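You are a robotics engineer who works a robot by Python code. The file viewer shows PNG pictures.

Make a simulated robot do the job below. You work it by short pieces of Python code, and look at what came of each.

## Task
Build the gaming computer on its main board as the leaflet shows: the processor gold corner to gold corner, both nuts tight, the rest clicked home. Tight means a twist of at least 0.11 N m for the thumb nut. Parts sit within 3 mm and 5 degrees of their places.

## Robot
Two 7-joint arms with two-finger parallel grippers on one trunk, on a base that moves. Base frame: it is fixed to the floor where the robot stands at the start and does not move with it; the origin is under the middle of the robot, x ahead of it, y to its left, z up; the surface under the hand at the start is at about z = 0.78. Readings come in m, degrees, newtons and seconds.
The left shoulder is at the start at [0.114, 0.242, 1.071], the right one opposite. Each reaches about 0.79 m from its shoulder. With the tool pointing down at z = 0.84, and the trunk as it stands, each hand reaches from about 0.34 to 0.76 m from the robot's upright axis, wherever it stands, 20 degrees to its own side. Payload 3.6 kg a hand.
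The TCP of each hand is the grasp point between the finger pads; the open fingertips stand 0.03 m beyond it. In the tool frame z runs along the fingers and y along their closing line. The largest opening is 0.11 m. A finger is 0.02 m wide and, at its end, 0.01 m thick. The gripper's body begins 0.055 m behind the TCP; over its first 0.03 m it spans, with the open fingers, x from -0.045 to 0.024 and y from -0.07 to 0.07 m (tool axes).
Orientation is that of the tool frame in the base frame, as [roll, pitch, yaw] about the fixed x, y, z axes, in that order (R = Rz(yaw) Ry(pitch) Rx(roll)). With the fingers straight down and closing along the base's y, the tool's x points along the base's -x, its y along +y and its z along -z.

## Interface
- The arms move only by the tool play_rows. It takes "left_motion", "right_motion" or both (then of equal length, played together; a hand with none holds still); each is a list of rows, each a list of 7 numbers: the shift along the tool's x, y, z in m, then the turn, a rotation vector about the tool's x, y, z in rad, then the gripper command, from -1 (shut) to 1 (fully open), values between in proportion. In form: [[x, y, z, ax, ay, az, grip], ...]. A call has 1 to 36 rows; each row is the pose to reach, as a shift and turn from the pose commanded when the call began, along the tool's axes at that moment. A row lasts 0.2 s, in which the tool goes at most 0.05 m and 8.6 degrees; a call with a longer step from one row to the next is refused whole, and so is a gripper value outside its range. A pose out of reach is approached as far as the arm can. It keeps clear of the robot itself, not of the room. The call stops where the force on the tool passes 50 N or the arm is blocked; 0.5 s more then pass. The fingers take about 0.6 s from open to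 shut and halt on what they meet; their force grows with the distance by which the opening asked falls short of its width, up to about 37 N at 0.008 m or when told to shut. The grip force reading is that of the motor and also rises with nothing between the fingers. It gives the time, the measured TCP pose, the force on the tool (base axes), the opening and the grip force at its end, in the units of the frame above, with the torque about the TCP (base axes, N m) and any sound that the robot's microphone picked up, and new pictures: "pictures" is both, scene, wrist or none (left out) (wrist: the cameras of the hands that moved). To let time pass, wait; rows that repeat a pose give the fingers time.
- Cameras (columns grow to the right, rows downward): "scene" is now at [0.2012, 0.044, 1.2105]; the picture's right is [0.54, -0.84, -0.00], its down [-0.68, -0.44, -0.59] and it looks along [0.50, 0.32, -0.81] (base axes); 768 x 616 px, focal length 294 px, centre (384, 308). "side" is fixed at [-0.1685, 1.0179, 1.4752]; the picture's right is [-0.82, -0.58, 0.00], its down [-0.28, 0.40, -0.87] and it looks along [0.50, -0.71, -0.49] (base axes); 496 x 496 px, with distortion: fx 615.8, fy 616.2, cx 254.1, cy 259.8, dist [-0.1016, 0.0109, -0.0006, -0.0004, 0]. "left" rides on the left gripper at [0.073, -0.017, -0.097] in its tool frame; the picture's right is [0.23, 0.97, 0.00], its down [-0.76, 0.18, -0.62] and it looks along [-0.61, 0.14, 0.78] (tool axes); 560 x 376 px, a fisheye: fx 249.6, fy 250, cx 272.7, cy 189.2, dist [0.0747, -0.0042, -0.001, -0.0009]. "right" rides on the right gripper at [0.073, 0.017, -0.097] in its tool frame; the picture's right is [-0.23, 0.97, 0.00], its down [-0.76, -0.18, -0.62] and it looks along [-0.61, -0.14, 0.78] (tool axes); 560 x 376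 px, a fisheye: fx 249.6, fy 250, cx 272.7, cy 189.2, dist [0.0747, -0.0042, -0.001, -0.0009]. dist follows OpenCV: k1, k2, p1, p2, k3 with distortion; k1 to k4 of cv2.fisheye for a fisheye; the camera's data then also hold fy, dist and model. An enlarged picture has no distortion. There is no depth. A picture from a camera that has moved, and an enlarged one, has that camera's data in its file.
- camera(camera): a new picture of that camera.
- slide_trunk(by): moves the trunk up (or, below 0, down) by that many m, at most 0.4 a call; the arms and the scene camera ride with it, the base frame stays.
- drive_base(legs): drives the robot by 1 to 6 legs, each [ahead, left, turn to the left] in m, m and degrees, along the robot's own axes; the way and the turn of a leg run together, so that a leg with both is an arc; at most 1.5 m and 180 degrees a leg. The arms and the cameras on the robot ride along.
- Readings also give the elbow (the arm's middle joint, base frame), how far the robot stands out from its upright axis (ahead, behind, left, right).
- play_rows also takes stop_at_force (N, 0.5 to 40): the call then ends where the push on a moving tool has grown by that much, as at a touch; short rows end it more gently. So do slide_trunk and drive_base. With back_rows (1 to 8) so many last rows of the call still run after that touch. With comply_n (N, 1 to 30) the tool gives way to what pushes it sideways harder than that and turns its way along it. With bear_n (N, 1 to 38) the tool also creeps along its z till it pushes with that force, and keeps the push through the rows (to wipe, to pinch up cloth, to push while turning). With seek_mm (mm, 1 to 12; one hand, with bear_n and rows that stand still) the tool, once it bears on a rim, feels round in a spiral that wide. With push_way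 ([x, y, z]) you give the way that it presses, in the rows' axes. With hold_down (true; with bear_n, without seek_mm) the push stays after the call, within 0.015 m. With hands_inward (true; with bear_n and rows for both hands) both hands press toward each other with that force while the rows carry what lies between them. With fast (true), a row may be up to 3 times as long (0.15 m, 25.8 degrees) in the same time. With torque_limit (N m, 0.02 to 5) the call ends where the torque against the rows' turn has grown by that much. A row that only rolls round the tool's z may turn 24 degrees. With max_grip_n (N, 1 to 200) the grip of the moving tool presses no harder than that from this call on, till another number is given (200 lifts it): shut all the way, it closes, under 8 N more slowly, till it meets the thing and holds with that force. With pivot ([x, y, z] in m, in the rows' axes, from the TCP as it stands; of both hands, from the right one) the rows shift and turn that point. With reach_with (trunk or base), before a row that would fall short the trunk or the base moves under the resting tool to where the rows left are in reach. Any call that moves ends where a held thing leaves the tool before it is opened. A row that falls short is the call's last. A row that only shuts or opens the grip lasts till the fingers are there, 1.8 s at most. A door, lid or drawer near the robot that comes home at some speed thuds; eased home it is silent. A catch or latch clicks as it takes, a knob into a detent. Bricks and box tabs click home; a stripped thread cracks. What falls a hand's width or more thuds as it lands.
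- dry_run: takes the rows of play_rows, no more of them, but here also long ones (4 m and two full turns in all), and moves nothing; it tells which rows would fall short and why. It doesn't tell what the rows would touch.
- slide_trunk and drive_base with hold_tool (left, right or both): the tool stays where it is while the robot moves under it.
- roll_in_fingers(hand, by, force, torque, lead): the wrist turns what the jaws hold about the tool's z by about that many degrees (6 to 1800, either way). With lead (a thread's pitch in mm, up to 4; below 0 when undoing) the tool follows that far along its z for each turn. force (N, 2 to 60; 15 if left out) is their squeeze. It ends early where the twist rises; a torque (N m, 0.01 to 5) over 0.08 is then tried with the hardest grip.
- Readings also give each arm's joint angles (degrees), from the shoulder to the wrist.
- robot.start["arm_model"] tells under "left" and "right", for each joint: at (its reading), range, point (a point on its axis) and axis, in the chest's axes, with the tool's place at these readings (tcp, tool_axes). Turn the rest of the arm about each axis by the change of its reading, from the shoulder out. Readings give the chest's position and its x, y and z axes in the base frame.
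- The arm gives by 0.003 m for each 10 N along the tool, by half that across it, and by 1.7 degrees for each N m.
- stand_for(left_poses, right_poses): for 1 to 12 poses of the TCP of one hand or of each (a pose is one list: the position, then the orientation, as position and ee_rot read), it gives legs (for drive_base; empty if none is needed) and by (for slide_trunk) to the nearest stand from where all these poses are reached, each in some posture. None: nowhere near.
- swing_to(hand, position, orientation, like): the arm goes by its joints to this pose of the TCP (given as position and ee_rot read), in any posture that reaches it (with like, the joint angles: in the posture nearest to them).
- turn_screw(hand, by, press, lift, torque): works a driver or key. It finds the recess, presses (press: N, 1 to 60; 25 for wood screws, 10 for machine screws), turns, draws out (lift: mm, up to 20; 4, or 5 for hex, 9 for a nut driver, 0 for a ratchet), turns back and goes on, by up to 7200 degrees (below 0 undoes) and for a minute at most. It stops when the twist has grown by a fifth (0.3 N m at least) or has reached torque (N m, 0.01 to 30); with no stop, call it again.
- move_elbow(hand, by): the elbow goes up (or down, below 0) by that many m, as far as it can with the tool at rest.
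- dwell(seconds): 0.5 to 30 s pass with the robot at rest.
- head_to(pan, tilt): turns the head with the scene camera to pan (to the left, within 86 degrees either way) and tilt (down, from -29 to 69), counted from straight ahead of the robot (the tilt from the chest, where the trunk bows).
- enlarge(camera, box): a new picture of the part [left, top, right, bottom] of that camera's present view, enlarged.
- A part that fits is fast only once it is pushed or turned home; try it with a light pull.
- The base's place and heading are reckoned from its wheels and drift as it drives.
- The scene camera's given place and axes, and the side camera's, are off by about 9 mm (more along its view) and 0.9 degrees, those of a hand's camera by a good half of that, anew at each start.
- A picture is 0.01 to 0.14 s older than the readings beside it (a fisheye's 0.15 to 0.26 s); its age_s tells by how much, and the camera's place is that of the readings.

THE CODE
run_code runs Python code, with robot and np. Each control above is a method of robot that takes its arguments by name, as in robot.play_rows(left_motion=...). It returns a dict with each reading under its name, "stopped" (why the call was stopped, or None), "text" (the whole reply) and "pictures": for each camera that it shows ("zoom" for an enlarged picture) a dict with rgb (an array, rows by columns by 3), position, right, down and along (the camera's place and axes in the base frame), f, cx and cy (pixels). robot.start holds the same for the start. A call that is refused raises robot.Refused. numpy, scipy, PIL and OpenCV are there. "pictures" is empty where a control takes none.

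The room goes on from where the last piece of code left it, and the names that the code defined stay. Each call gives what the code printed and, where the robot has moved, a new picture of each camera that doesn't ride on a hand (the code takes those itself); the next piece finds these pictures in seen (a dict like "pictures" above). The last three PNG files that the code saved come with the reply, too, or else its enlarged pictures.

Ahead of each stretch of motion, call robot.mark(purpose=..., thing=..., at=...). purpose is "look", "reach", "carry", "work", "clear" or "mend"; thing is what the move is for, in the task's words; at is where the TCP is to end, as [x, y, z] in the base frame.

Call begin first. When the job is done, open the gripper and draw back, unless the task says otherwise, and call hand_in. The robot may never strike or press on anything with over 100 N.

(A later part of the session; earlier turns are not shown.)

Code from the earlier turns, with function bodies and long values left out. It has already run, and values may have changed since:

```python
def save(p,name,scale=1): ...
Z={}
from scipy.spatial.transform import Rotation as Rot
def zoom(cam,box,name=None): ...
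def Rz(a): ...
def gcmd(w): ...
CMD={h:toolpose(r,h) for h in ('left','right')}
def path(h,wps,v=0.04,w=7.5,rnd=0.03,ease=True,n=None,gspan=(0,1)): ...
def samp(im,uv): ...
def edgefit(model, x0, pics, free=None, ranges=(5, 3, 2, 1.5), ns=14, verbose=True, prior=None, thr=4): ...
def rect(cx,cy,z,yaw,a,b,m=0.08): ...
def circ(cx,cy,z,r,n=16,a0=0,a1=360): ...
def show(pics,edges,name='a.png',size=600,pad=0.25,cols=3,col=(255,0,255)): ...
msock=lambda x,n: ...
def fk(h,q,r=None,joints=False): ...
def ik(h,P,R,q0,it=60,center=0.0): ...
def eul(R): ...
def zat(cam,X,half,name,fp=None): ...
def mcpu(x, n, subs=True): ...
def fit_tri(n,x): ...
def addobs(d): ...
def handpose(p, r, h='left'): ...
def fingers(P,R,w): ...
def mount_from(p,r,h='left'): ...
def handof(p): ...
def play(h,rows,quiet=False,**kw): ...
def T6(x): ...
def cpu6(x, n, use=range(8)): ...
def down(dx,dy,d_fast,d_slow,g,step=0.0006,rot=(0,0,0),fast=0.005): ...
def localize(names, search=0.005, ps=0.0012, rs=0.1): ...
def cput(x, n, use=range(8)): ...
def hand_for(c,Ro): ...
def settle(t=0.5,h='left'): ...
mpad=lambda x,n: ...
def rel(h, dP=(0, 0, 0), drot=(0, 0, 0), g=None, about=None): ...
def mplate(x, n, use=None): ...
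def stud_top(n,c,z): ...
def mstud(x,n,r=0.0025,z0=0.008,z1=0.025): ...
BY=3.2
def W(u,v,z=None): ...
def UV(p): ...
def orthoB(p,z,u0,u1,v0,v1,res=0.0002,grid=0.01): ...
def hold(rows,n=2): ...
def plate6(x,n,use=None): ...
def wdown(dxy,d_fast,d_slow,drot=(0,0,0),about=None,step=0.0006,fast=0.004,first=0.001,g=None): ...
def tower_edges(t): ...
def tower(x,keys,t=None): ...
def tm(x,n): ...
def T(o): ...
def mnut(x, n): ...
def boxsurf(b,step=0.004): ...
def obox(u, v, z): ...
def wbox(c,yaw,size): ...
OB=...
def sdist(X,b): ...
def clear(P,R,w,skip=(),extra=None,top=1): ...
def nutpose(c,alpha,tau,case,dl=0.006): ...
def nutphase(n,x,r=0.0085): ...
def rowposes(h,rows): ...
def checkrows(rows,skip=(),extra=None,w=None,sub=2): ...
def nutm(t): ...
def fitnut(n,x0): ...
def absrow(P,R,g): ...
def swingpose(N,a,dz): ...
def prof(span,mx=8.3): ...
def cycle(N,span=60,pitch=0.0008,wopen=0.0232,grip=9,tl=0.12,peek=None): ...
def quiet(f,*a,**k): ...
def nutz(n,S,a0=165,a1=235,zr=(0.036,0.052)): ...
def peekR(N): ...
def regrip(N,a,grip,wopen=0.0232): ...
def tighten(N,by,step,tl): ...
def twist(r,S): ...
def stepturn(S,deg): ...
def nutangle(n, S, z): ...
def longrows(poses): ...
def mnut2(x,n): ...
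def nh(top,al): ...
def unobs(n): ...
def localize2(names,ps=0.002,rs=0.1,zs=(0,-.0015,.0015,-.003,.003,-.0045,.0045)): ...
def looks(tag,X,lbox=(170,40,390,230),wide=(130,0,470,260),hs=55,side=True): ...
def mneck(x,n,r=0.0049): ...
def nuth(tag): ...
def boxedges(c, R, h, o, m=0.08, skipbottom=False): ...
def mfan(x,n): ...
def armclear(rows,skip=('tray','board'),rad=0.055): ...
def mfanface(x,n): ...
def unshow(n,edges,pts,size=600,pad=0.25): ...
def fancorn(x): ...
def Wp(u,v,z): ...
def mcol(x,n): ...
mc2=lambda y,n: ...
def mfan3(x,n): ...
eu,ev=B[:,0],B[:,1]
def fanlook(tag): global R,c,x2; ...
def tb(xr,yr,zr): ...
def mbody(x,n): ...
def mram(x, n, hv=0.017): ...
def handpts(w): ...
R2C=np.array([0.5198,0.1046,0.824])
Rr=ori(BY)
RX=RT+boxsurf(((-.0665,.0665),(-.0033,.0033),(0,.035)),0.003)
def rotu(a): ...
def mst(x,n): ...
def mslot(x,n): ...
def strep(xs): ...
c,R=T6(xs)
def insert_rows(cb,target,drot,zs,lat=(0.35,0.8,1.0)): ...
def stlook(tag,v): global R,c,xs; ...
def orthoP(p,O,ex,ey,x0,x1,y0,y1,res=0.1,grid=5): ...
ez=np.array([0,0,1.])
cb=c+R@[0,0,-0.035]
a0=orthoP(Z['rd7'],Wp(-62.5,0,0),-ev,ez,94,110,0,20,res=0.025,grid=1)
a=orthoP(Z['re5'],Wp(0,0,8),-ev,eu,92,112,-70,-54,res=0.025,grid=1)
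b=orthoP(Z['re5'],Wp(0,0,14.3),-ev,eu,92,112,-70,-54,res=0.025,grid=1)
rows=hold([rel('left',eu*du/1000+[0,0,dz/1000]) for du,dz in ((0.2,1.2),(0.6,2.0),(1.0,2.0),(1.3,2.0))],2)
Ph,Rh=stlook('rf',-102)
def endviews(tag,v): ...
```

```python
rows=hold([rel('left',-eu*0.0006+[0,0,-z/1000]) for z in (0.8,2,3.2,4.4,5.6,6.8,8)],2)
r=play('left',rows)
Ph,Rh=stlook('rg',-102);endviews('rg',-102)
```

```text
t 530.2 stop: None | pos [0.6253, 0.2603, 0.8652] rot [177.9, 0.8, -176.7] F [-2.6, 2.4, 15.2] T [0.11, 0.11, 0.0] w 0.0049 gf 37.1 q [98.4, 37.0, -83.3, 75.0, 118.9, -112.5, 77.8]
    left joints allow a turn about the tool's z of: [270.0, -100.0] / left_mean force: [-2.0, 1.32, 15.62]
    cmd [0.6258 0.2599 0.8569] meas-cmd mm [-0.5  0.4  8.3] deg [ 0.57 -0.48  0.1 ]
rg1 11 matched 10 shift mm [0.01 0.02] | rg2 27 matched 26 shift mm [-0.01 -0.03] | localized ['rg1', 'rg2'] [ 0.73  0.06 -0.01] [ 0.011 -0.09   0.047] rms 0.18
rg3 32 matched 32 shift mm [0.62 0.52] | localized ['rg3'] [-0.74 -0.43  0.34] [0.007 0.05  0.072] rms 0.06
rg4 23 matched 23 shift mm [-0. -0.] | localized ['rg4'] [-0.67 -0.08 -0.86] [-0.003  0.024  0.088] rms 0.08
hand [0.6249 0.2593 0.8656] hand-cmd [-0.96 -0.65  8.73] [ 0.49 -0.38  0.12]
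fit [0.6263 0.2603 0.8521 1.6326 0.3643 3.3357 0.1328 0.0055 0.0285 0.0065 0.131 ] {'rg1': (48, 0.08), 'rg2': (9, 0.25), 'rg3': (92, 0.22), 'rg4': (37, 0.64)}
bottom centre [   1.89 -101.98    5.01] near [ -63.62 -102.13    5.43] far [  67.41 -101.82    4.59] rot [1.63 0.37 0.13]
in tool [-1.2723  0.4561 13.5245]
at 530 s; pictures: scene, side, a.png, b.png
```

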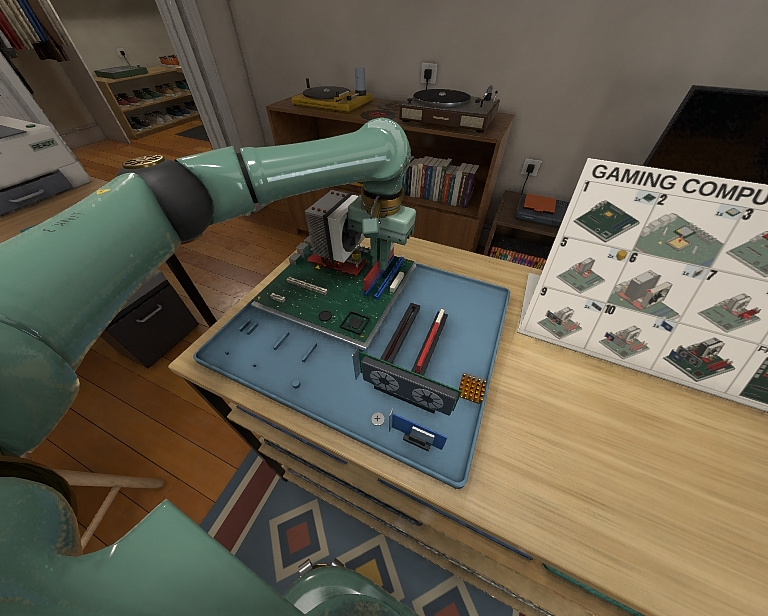

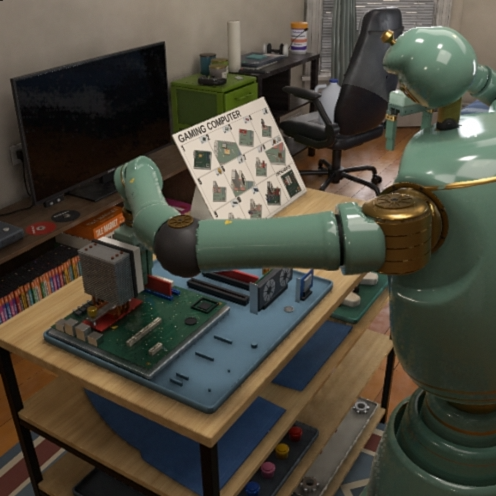

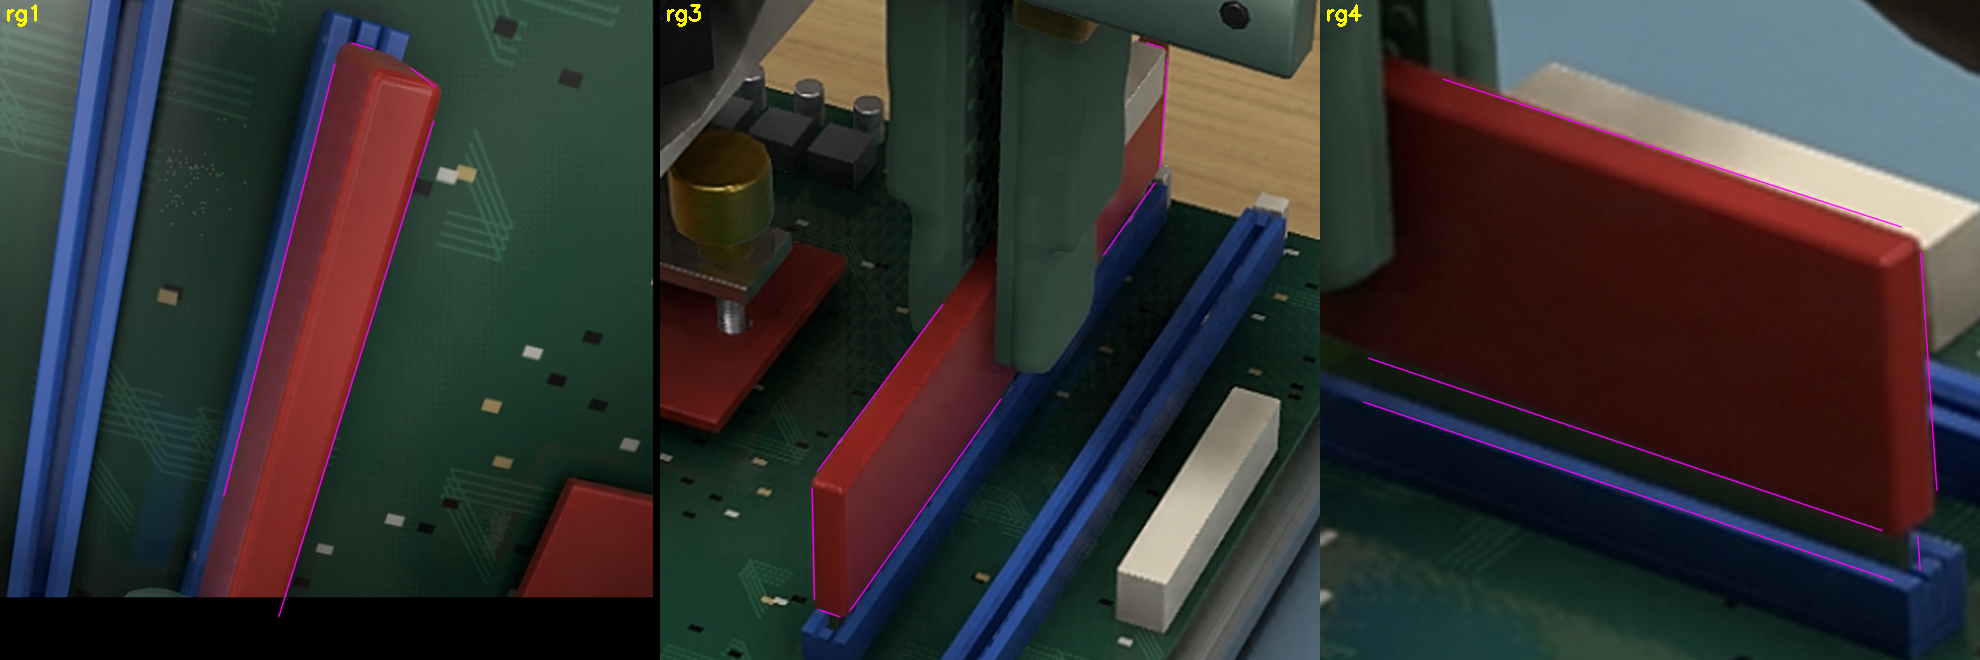

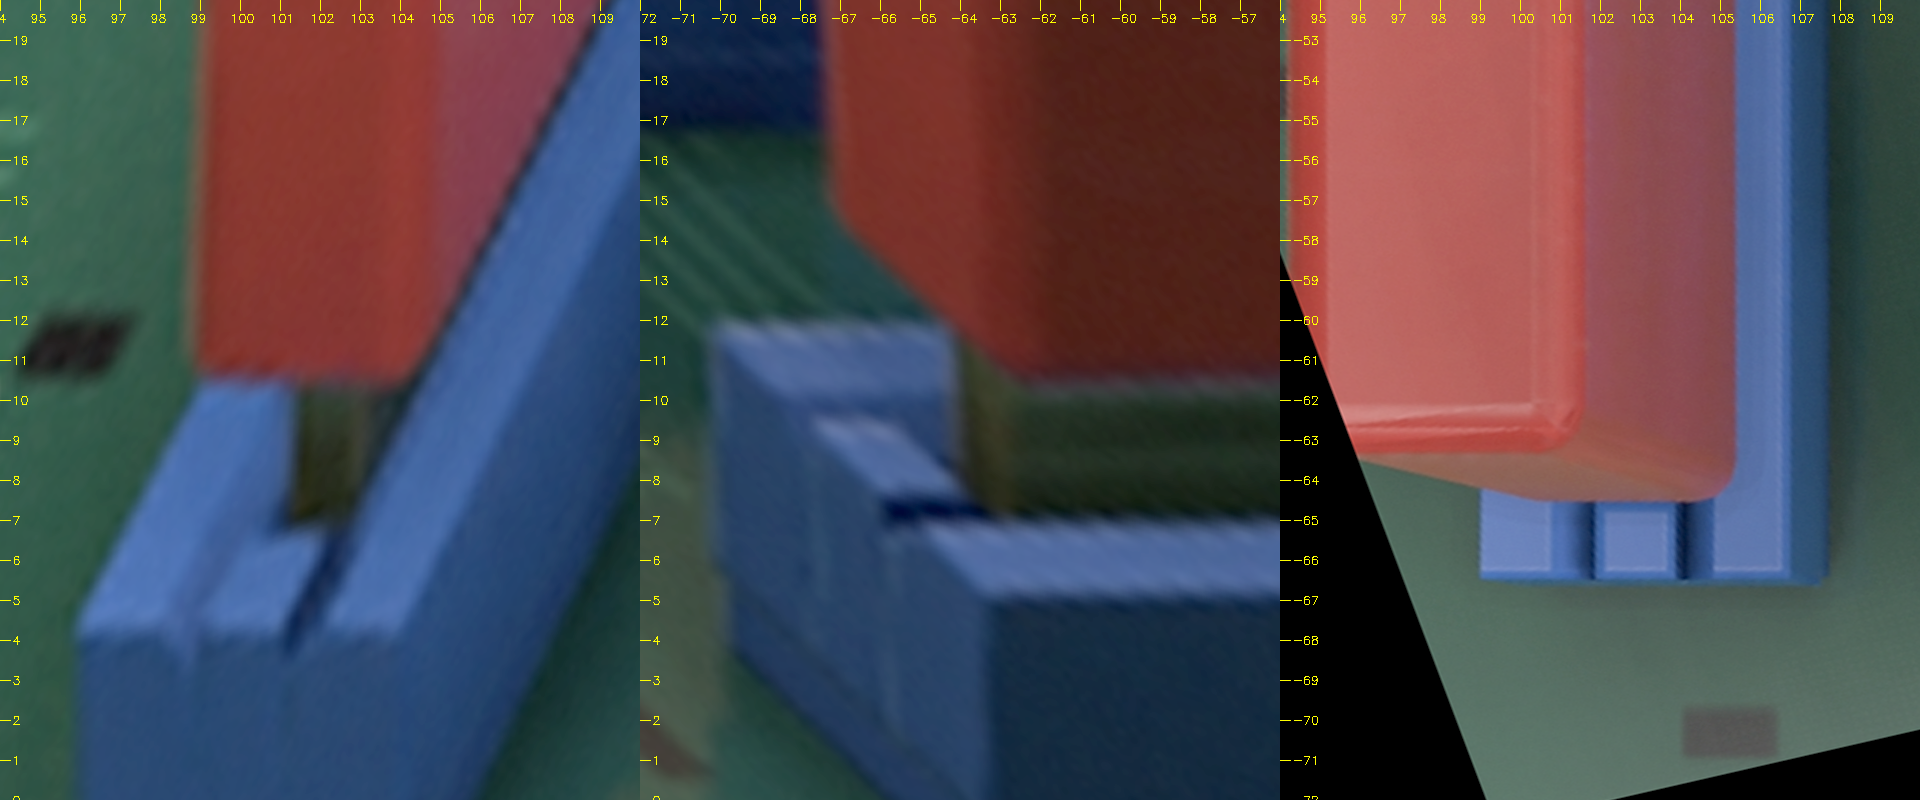

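```python
cb=c+R@[0,0,-0.035]
rows=hold([rel('left',-eu*0.0004*k+ev*0.0003*k+[0,0,-0.0072*k],(-0.4*eu-0.2*ev)*k,about=cb) for k in np.arange(1,7)/6],2)
r=play('left',rows)
Ph,Rh=stlook('rh',-102);endviews('rh',-102)
```

```text
t 531.9 stop: None | pos [0.6254, 0.2605, 0.8624] rot [178.6, 0.4, -176.6] F [3.3, 0.7, 25.8] T [0.03, 0.46, 0.0] w 0.0049 gf 37.1 q [97.9, 37.0, -82.9, 74.3, 119.0, -112.0, 76.9]
    left joints allow a turn about the tool's z of: [260.0, -100.0] / heard: snap / left_mean force: [3.22, 1.5, 24.36]
    cmd [0.6253 0.2605 0.8497] meas-cmd mm [ 0.1  0.  12.7] deg [0.24 0.1  0.19]
rh1 9 matched 8 shift mm [0.02 0.02] | rh2 27 matched 26 shift mm [-0.01 -0.05] | localized ['rh1', 'rh2'] [ 0.52 -0.24 -0.34] [-0.002 -0.089  0.084] rms 0.16
rh3 32 matched 32 shift mm [0.54 0.5 ] | localized ['rh3'] [-0.81 -0.4   0.34] [0.005 0.054 0.07 ] rms 0.07
rh4 25 matched 25 shift mm [-0.  0.] | localized ['rh4'] [-0.7  -0.06 -0.77] [-0.002  0.024  0.085] rms 0.07
hand [0.6253 0.2599 0.8625] hand-cmd [ 0.08 -0.58 12.79] [0.24 0.18 0.13]
fit [0.6264 0.2607 0.8496 1.1121 0.1951 3.3517 0.1328 0.0055 0.0285 0.0065 0.131 ] {'rh1': (55, 0.12), 'rh2': (10, 0.4), 'rh3': (94, 0.27), 'rh4': (28, 0.39)}
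bottom centre [   2.15 -101.87    2.45] near [ -63.37 -102.05    2.68] far [  67.66 -101.7     2.23] rot [1.11 0.2  0.15]
in tool [-1.0171  0.4489 12.916 ]
at 532 s; pictures: scene, side, a.png, b.png
```

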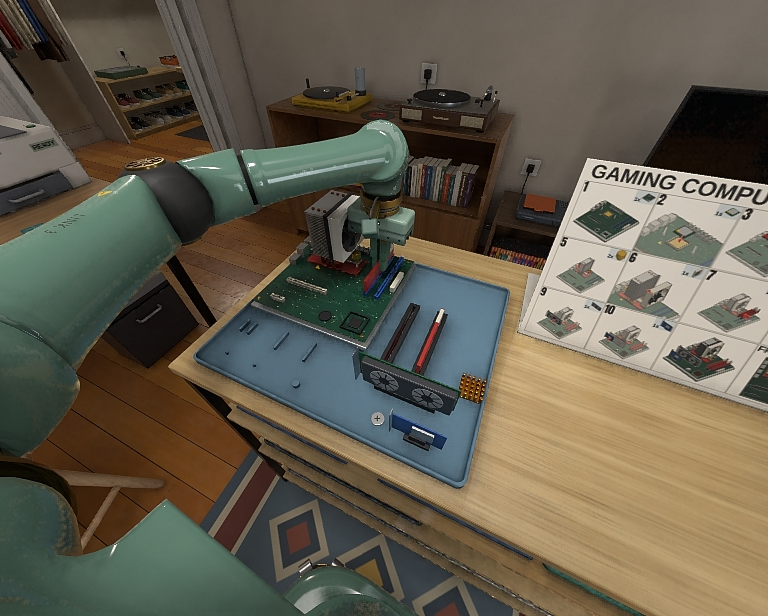

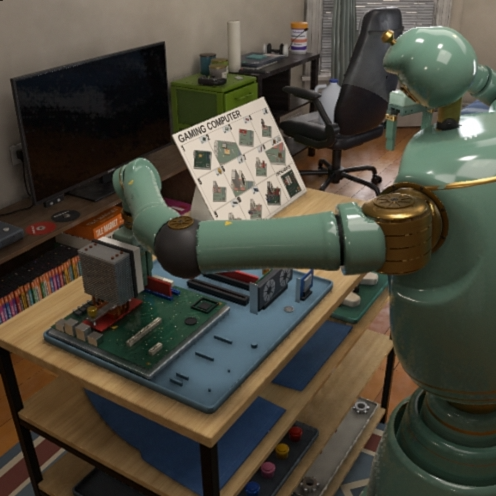

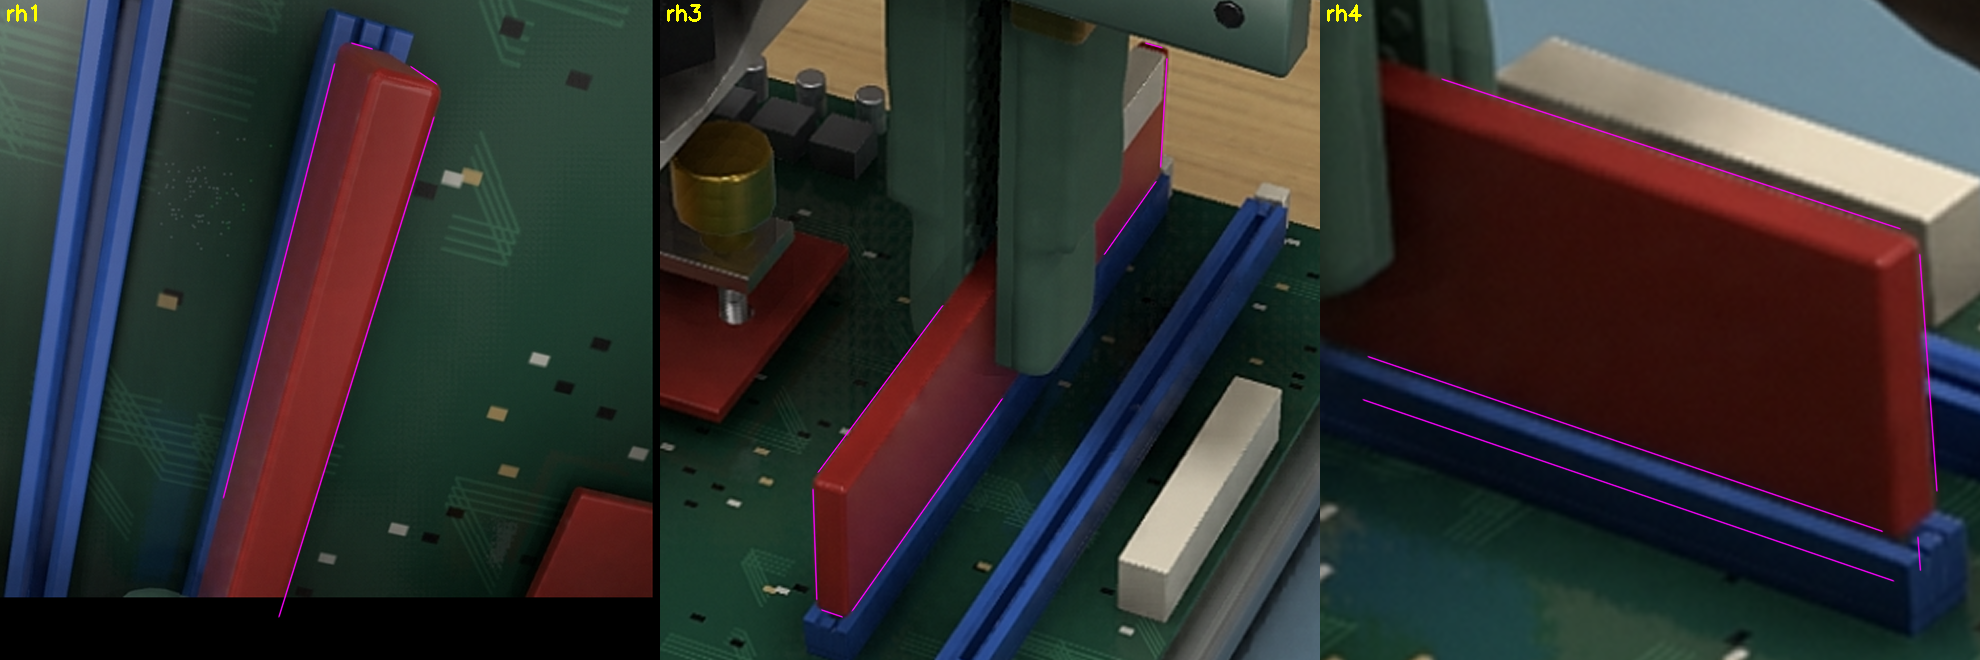

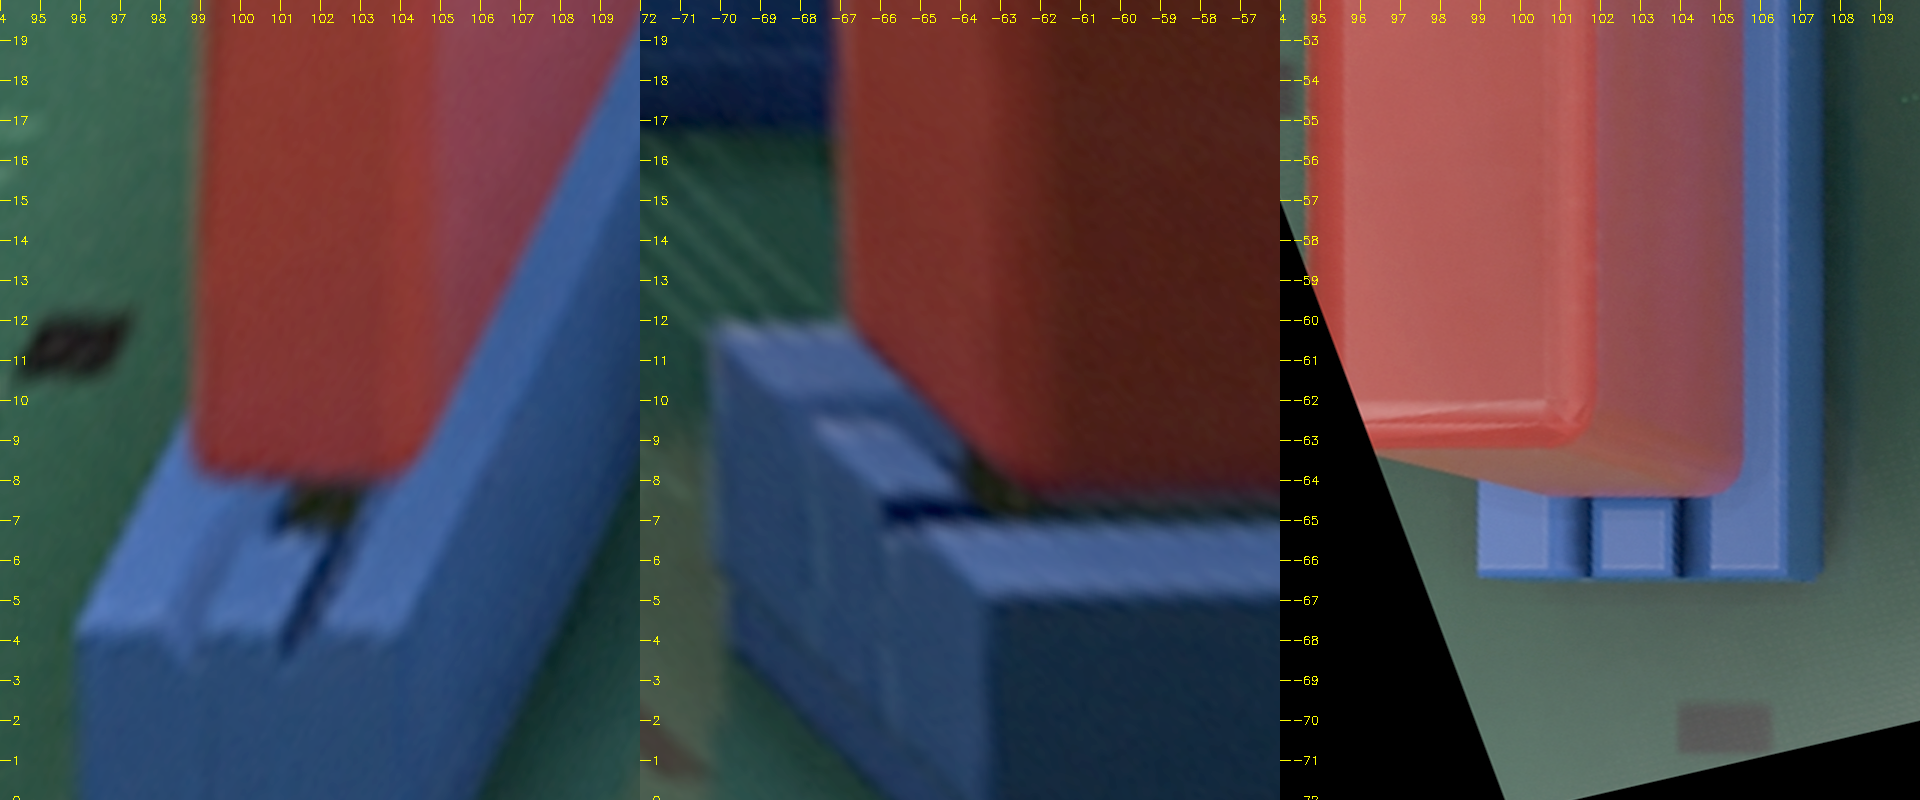

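```python
robot.mark(purpose='clear',thing='RAM stick',at=[float(a) for a in Ph+[0,0,0.025]])
r=play('left',hold([rel('left',np.array([0.0004,0,0.0128])*k) for k in (0.3,0.7,1.0)],1))
r=play('left',[rel('left',-ev*0.0005,g=gcmd(0.02))],quiet=True)
OB['ram1']=obox((-64.5,68.9),(-105.2,-98.6),(8,37.6))
Ph,Rh=looks('ri',Wp(2,-102,25),lbox=(230,10,350,140),wide=(130,10,420,260),hs=50)
CMD['left']=(Ph,Rh);P0,R0=CMD['left']
Pr=R2C+[0,0,-0.017+0.03]-Rr@np.array([-0.0005,0.0004,0])-[0,0,0.0005]
wps=[(P0+[0,0,0.024]-ev*0.002,R0),(P0+[0,0,0.034]-ev*0.03-eu*0.01,R0),(Pr+[0.004,0.004,0.045],Rr,gcmd(0.022)),(Pr+[0,0,0.028],Rr),(Pr,Rr)]
rows=path('left',wps,v=0.028,rnd=0.012);checkrows(rows);armclear(rows)
```

```text
t 532.8 stop: None | pos [0.6255, 0.2605, 0.8624] rot [178.6, 0.4, -176.6] F [2.9, 1.1, -1.9] T [0.01, 0.34, 0.05] w 0.0049 gf 36.9 q [98.2, 37.3, -83.1, 75.1, 119.2, -112.2, 77.5]
    left joints allow a turn about the tool's z of: [270.0, -100.0]
    cmd [0.6257 0.2605 0.8625] meas-cmd mm [-0.2  0.  -0.1] deg [0.24 0.1  0.19]
ri1 9 matched 8 shift mm [0.02 0.02] | ri2 30 matched 28 shift mm [-0.02 -0.05] | localized ['ri1', 'ri2'] [-0.91 -0.63  0.05] [ 0.154 -0.039  0.074] rms 0.18
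ri3 31 matched 30 shift mm [0.55 0.58] | localized ['ri3'] [-0.74 -0.39  0.39] [0.01  0.042 0.068] rms 0.04
ri4 25 matched 25 shift mm [-0.    0.01] | localized ['ri4'] [-0.72 -0.05 -0.7 ] [-0.002  0.025  0.083] rms 0.07
hand [0.6247 0.2597 0.8635] hand-cmd [-1.02 -0.25  0.96] [-0.17  0.09  0.12]
12 rows; nearest: [((2.4, 'tips', 'ram2h'), 12.0), ((2.7, 'tips', 'ram1'), 1.5), ((3.3, 'body', 'fan'), 0.5), ((7.3, 'tips', 'ram2'), 11.0)]
arm nearest (54, 'fan', 0) end q [  98.   29.  -90.  100.  117. -106.  108.] elbow [0.398 0.367 1.041]
at 533 s; pictures: scene, side, 681_zoom.png, 682_zoom.png, 683_zoom.png
```

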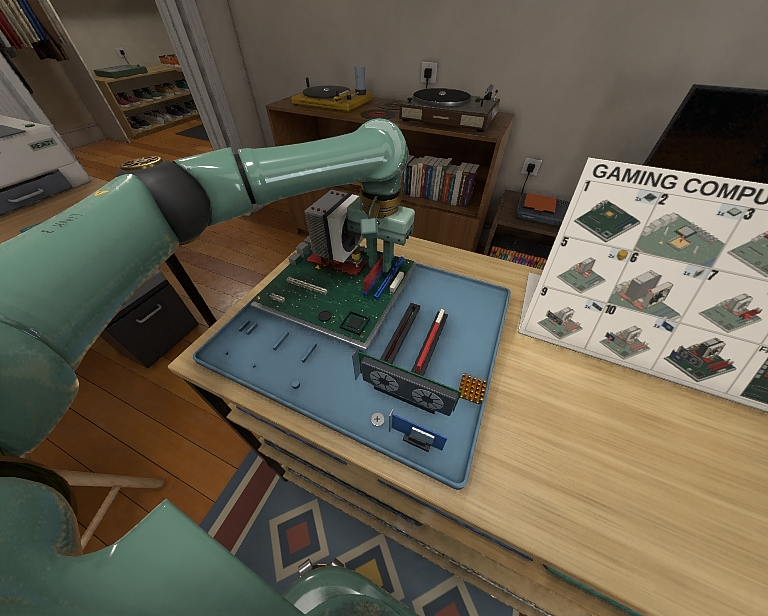

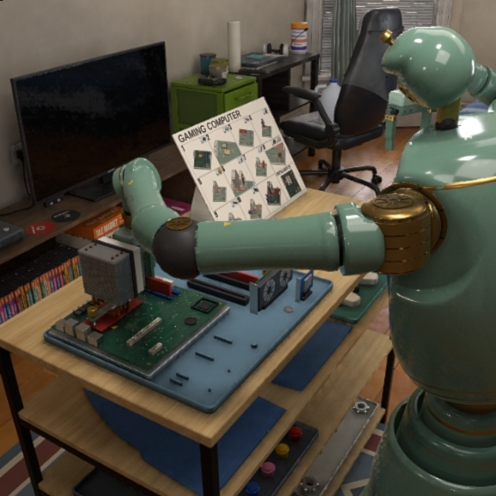

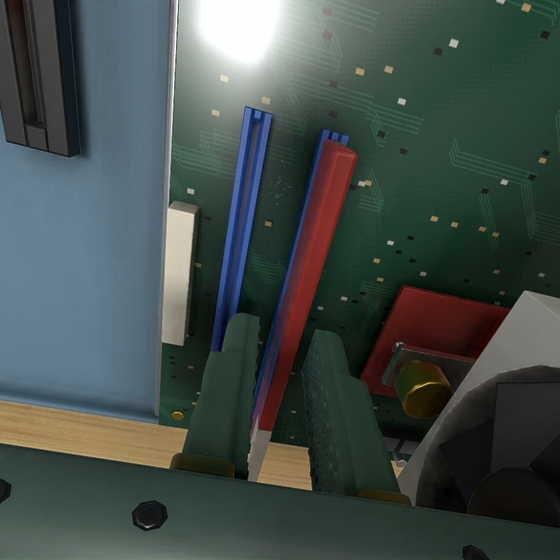

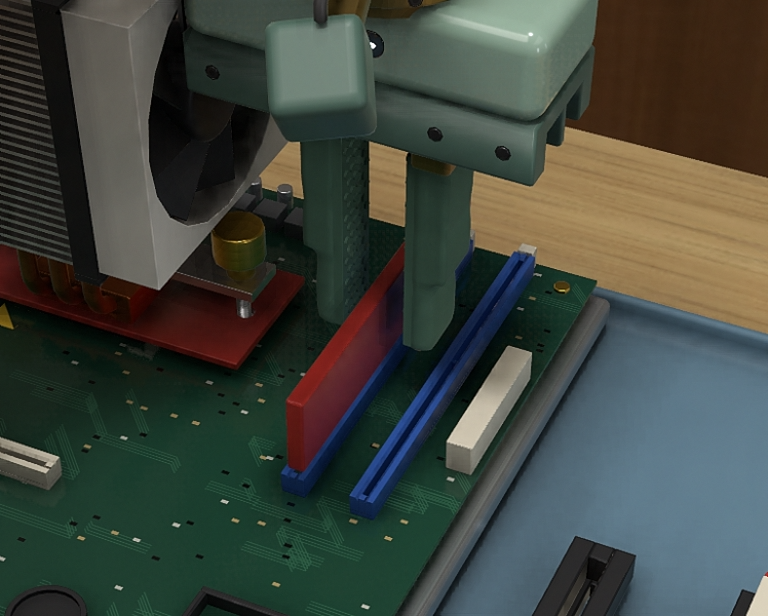

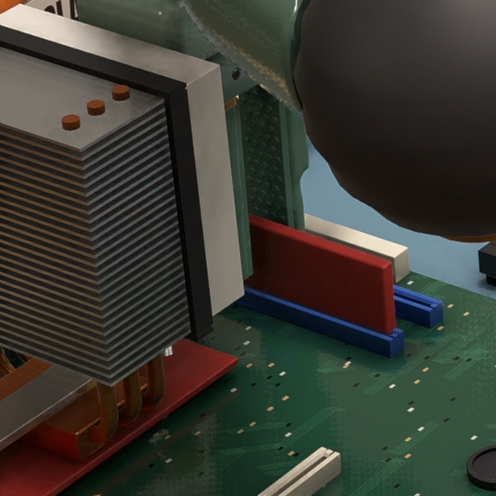

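```python
Pr=R2C+[0,0,-0.017+0.03]-Rr@np.array([-0.0005,0.0004,0])
wps=[(P0+[0,0,0.030]-ev*0.002,R0),(P0+[0,0,0.038]-ev*0.03-eu*0.012,R0),(Pr+[0.004,0.004,0.048],Rr,gcmd(0.022)),(Pr+[0,0,0.03],Rr),(Pr,Rr)]
rows=hold(path('left',wps,v=0.028,rnd=0.010),2);checkrows(rows)
robot.mark(purpose='reach',thing='RAM stick',at=[float(a) for a in Pr])
r=play('left',rows)
zoom('left',[200,15,420,250],'rj1');zoom('left',[380,70,560,280],'rj2');zoom('left',[80,0,200,110],'rj7')
quiet(localize2,['rj2']);localize(['rj2'],ps=0.002)
Ph,Rh=handof(Z['rj1']);print(Ph,(Ph-CMD['left'][0])*1000,np.degrees(Rot.from_matrix(Rh@CMD['left'][1].T).as_rotvec()))
x=list(R2C)+[0,0,BY,0.1325,0.0064]
show(['rj1'],lambda n:mram(x,n)+fingers(Ph,Rh,0.0214),'a.png',size=900,pad=0.15);save(Z['rj7'],'b.png')
print('stick top centre in tool',Rh.T@(R2C-Ph)*1000)
```

```text
14 rows; nearest: [((2.9, 'tips', 'ram2h'), 12.0), ((3.2, 'body', 'fan'), 0.5), ((4.1, 'tips', 'ram1'), 1.5), ((7.3, 'tips', 'ram2'), 11.0)]
t 536.3 stop: None | pos [0.5208, 0.106, 0.8343] rot [179.4, 0.3, -176.8] F [0.0, 0.2, 0.4] T [-0.02, 0.0, -0.02] w 0.0219 gf 0.0 q [98.7, 28.7, -91.4, 99.6, 116.5, -105.4, 107.6]
    left joints allow a turn about the tool's z of: [300.0, -100.0] / left_mean force: [-0.35, -0.1, -0.45]
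    cmd [0.5193 0.1042 0.837 ] meas-cmd mm [ 1.5  1.8 -2.7] deg [ 0.62 -0.27  0.  ]
rj2 36 matched 30 shift mm [0. 0.]
localized ['rj2'] [-0.51  0.07  1.08] [ 0.031 -0.067  0.029] rms 0.08
[0.5191 0.1044 0.8351] [-0.2633  0.2647 -1.9262] [ 0.5986 -0.1175 -0.1993]
stick top centre in tool [-0.7188  0.0093 11.0764]
at 536 s; pictures: scene, side, a.png, b.png
```

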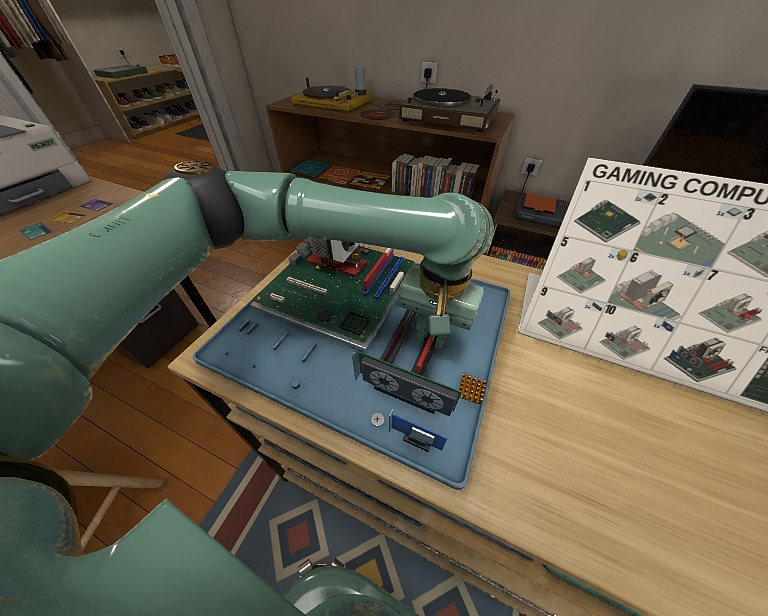

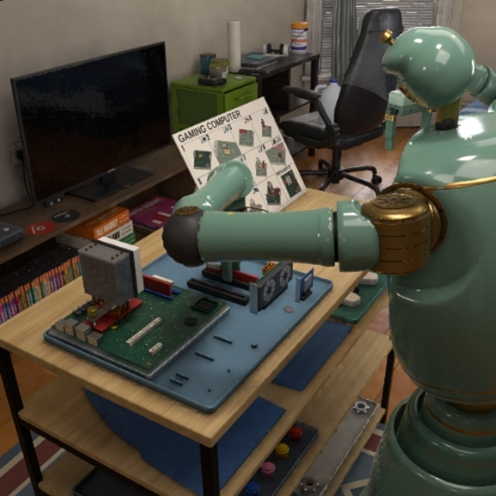

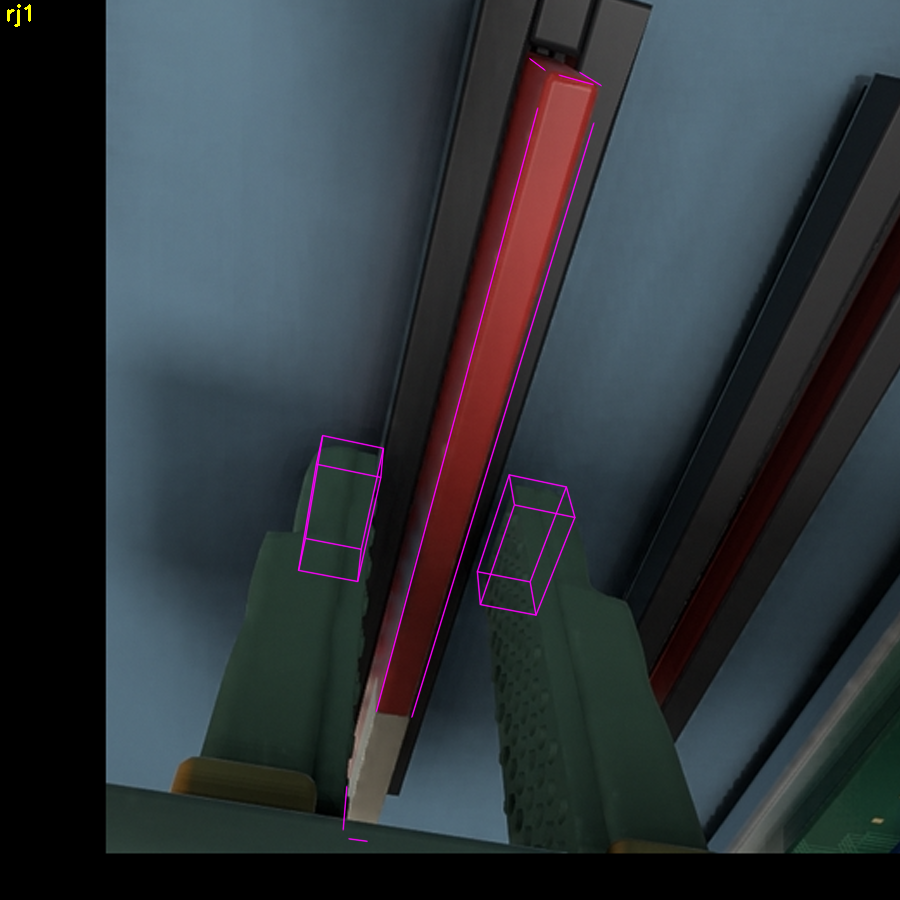

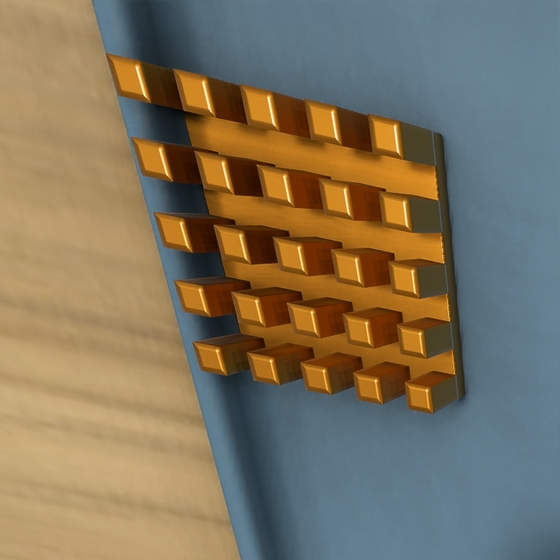

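```python
CMD['left']=(Ph,Rh)
Pr=R2C+[0,-0.0003,-0.017+0.03-0.0004]-Rr@np.array([-0.0005,0.0004,0])
r=play('left',[absrow(Pr,Rr,gcmd(0.022)),absrow(Pr,Rr,-1.0)],max_grip_n=200)
RT=np.array([-0.001,0.0005,0.0128]);OB.pop('ram2')
Ps=Wp(2.1,-125.85,47.5)-Rr@RT
wps=[(Pr+[0,0,0.022],Rr),(Pr+[0.012,0.01,0.052],Rr),(Ps-ev*0.022-eu*0.012+[0,0,0.012],Rr),(Ps,Rr)]
rows=hold(path('left',wps,v=0.022,rnd=0.012),2);checkrows(rows,skip=[('held','ram2h'),('held','tray')],extra=RX,w=0.006)
robot.mark(purpose='carry',thing='RAM stick',at=[float(a) for a in Ps])
r=play('left',rows)
STm=(RT,Rr.T@Rz(BY))
Ph,Rh=stlook('rk',-126);endviews('rk',-126)
```

```text
t 537.0 stop: None | pos [0.5205, 0.1033, 0.8363] rot [180.0, 0.0, -176.9] F [-0.2, -0.6, -0.1] T [0.02, 0.03, 0.01] w 0.0051 gf 36.4 q [98.6, 28.8, -91.0, 99.5, 116.8, -105.1, 107.2]
    left joints allow a turn about the tool's z of: [300.0, -100.0]
    cmd [0.5193 0.1039 0.8366] meas-cmd mm [ 1.2 -0.6 -0.3] deg [ 0.   0.  -0.1]
14 rows; nearest: [((4.8, 'held', 'slots'), 12.0), ((5.6, 'tips', 'ram2h'), 0.5), ((6.7, 'held', 'atx'), 10.5), ((34.6, 'held', 'ram1h'), 7.0)]
t 540.2 stop: None | pos [0.6272, 0.2389, 0.8712] rot [-179.9, 0.2, -176.7] F [-0.5, 0.1, -0.5] T [-0.04, -0.02, 0.0] w 0.0051 gf 37.3 q [99.7, 35.1, -83.7, 74.4, 121.4, -111.9, 78.7]
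    left joints allow a turn about the tool's z of: [270.0, -100.0] / left_mean force: [0.03, 0.21, -0.24]
    cmd [0.6266 0.2369 0.8724] meas-cmd mm [ 0.6  2.  -1.2] deg [-0.09 -0.21  0.1 ]
rk1 5 matched 5 shift mm [0.01 0.02] | rk2 26 matched 26 shift mm [-0.   -0.02] | localized ['rk1', 'rk2'] [ 0.07 -0.2  -0.17] [ 0.029 -0.081  0.122] rms 0.08
rk3 36 matched 36 shift mm [0.61 0.54] | localized ['rk3'] [-0.79 -0.42  0.4 ] [0.009 0.053 0.073] rms 0.05
rk4 26 matched 26 shift mm [0.   0.02] | localized ['rk4'] [-0.69 -0.05 -0.67] [-0.003  0.022  0.082] rms 0.08
hand [0.6265 0.2377 0.8717] hand-cmd [-0.04  0.8  -0.68] [-0.19 -0.01 -0.1 ]
fit [ 0.6271  0.2379  0.8598 -0.5113  0.3646  3.111   0.1328  0.0055  0.0285  0.0065  0.131 ] {'rk1': (55, 0.09), 'rk2': (9, 0.16), 'rk3': (79, 0.32), 'rk4': (10, 0.35)}
bottom centre [   1.51 -125.65   12.64] near [ -64.   -125.55   13.05] far [  67.03 -125.75   12.22] rot [-0.51  0.37 -0.09]
in tool [-0.6288  0.2474 11.977 ]
at 540 s; pictures: scene, side, a.png, b.png
```

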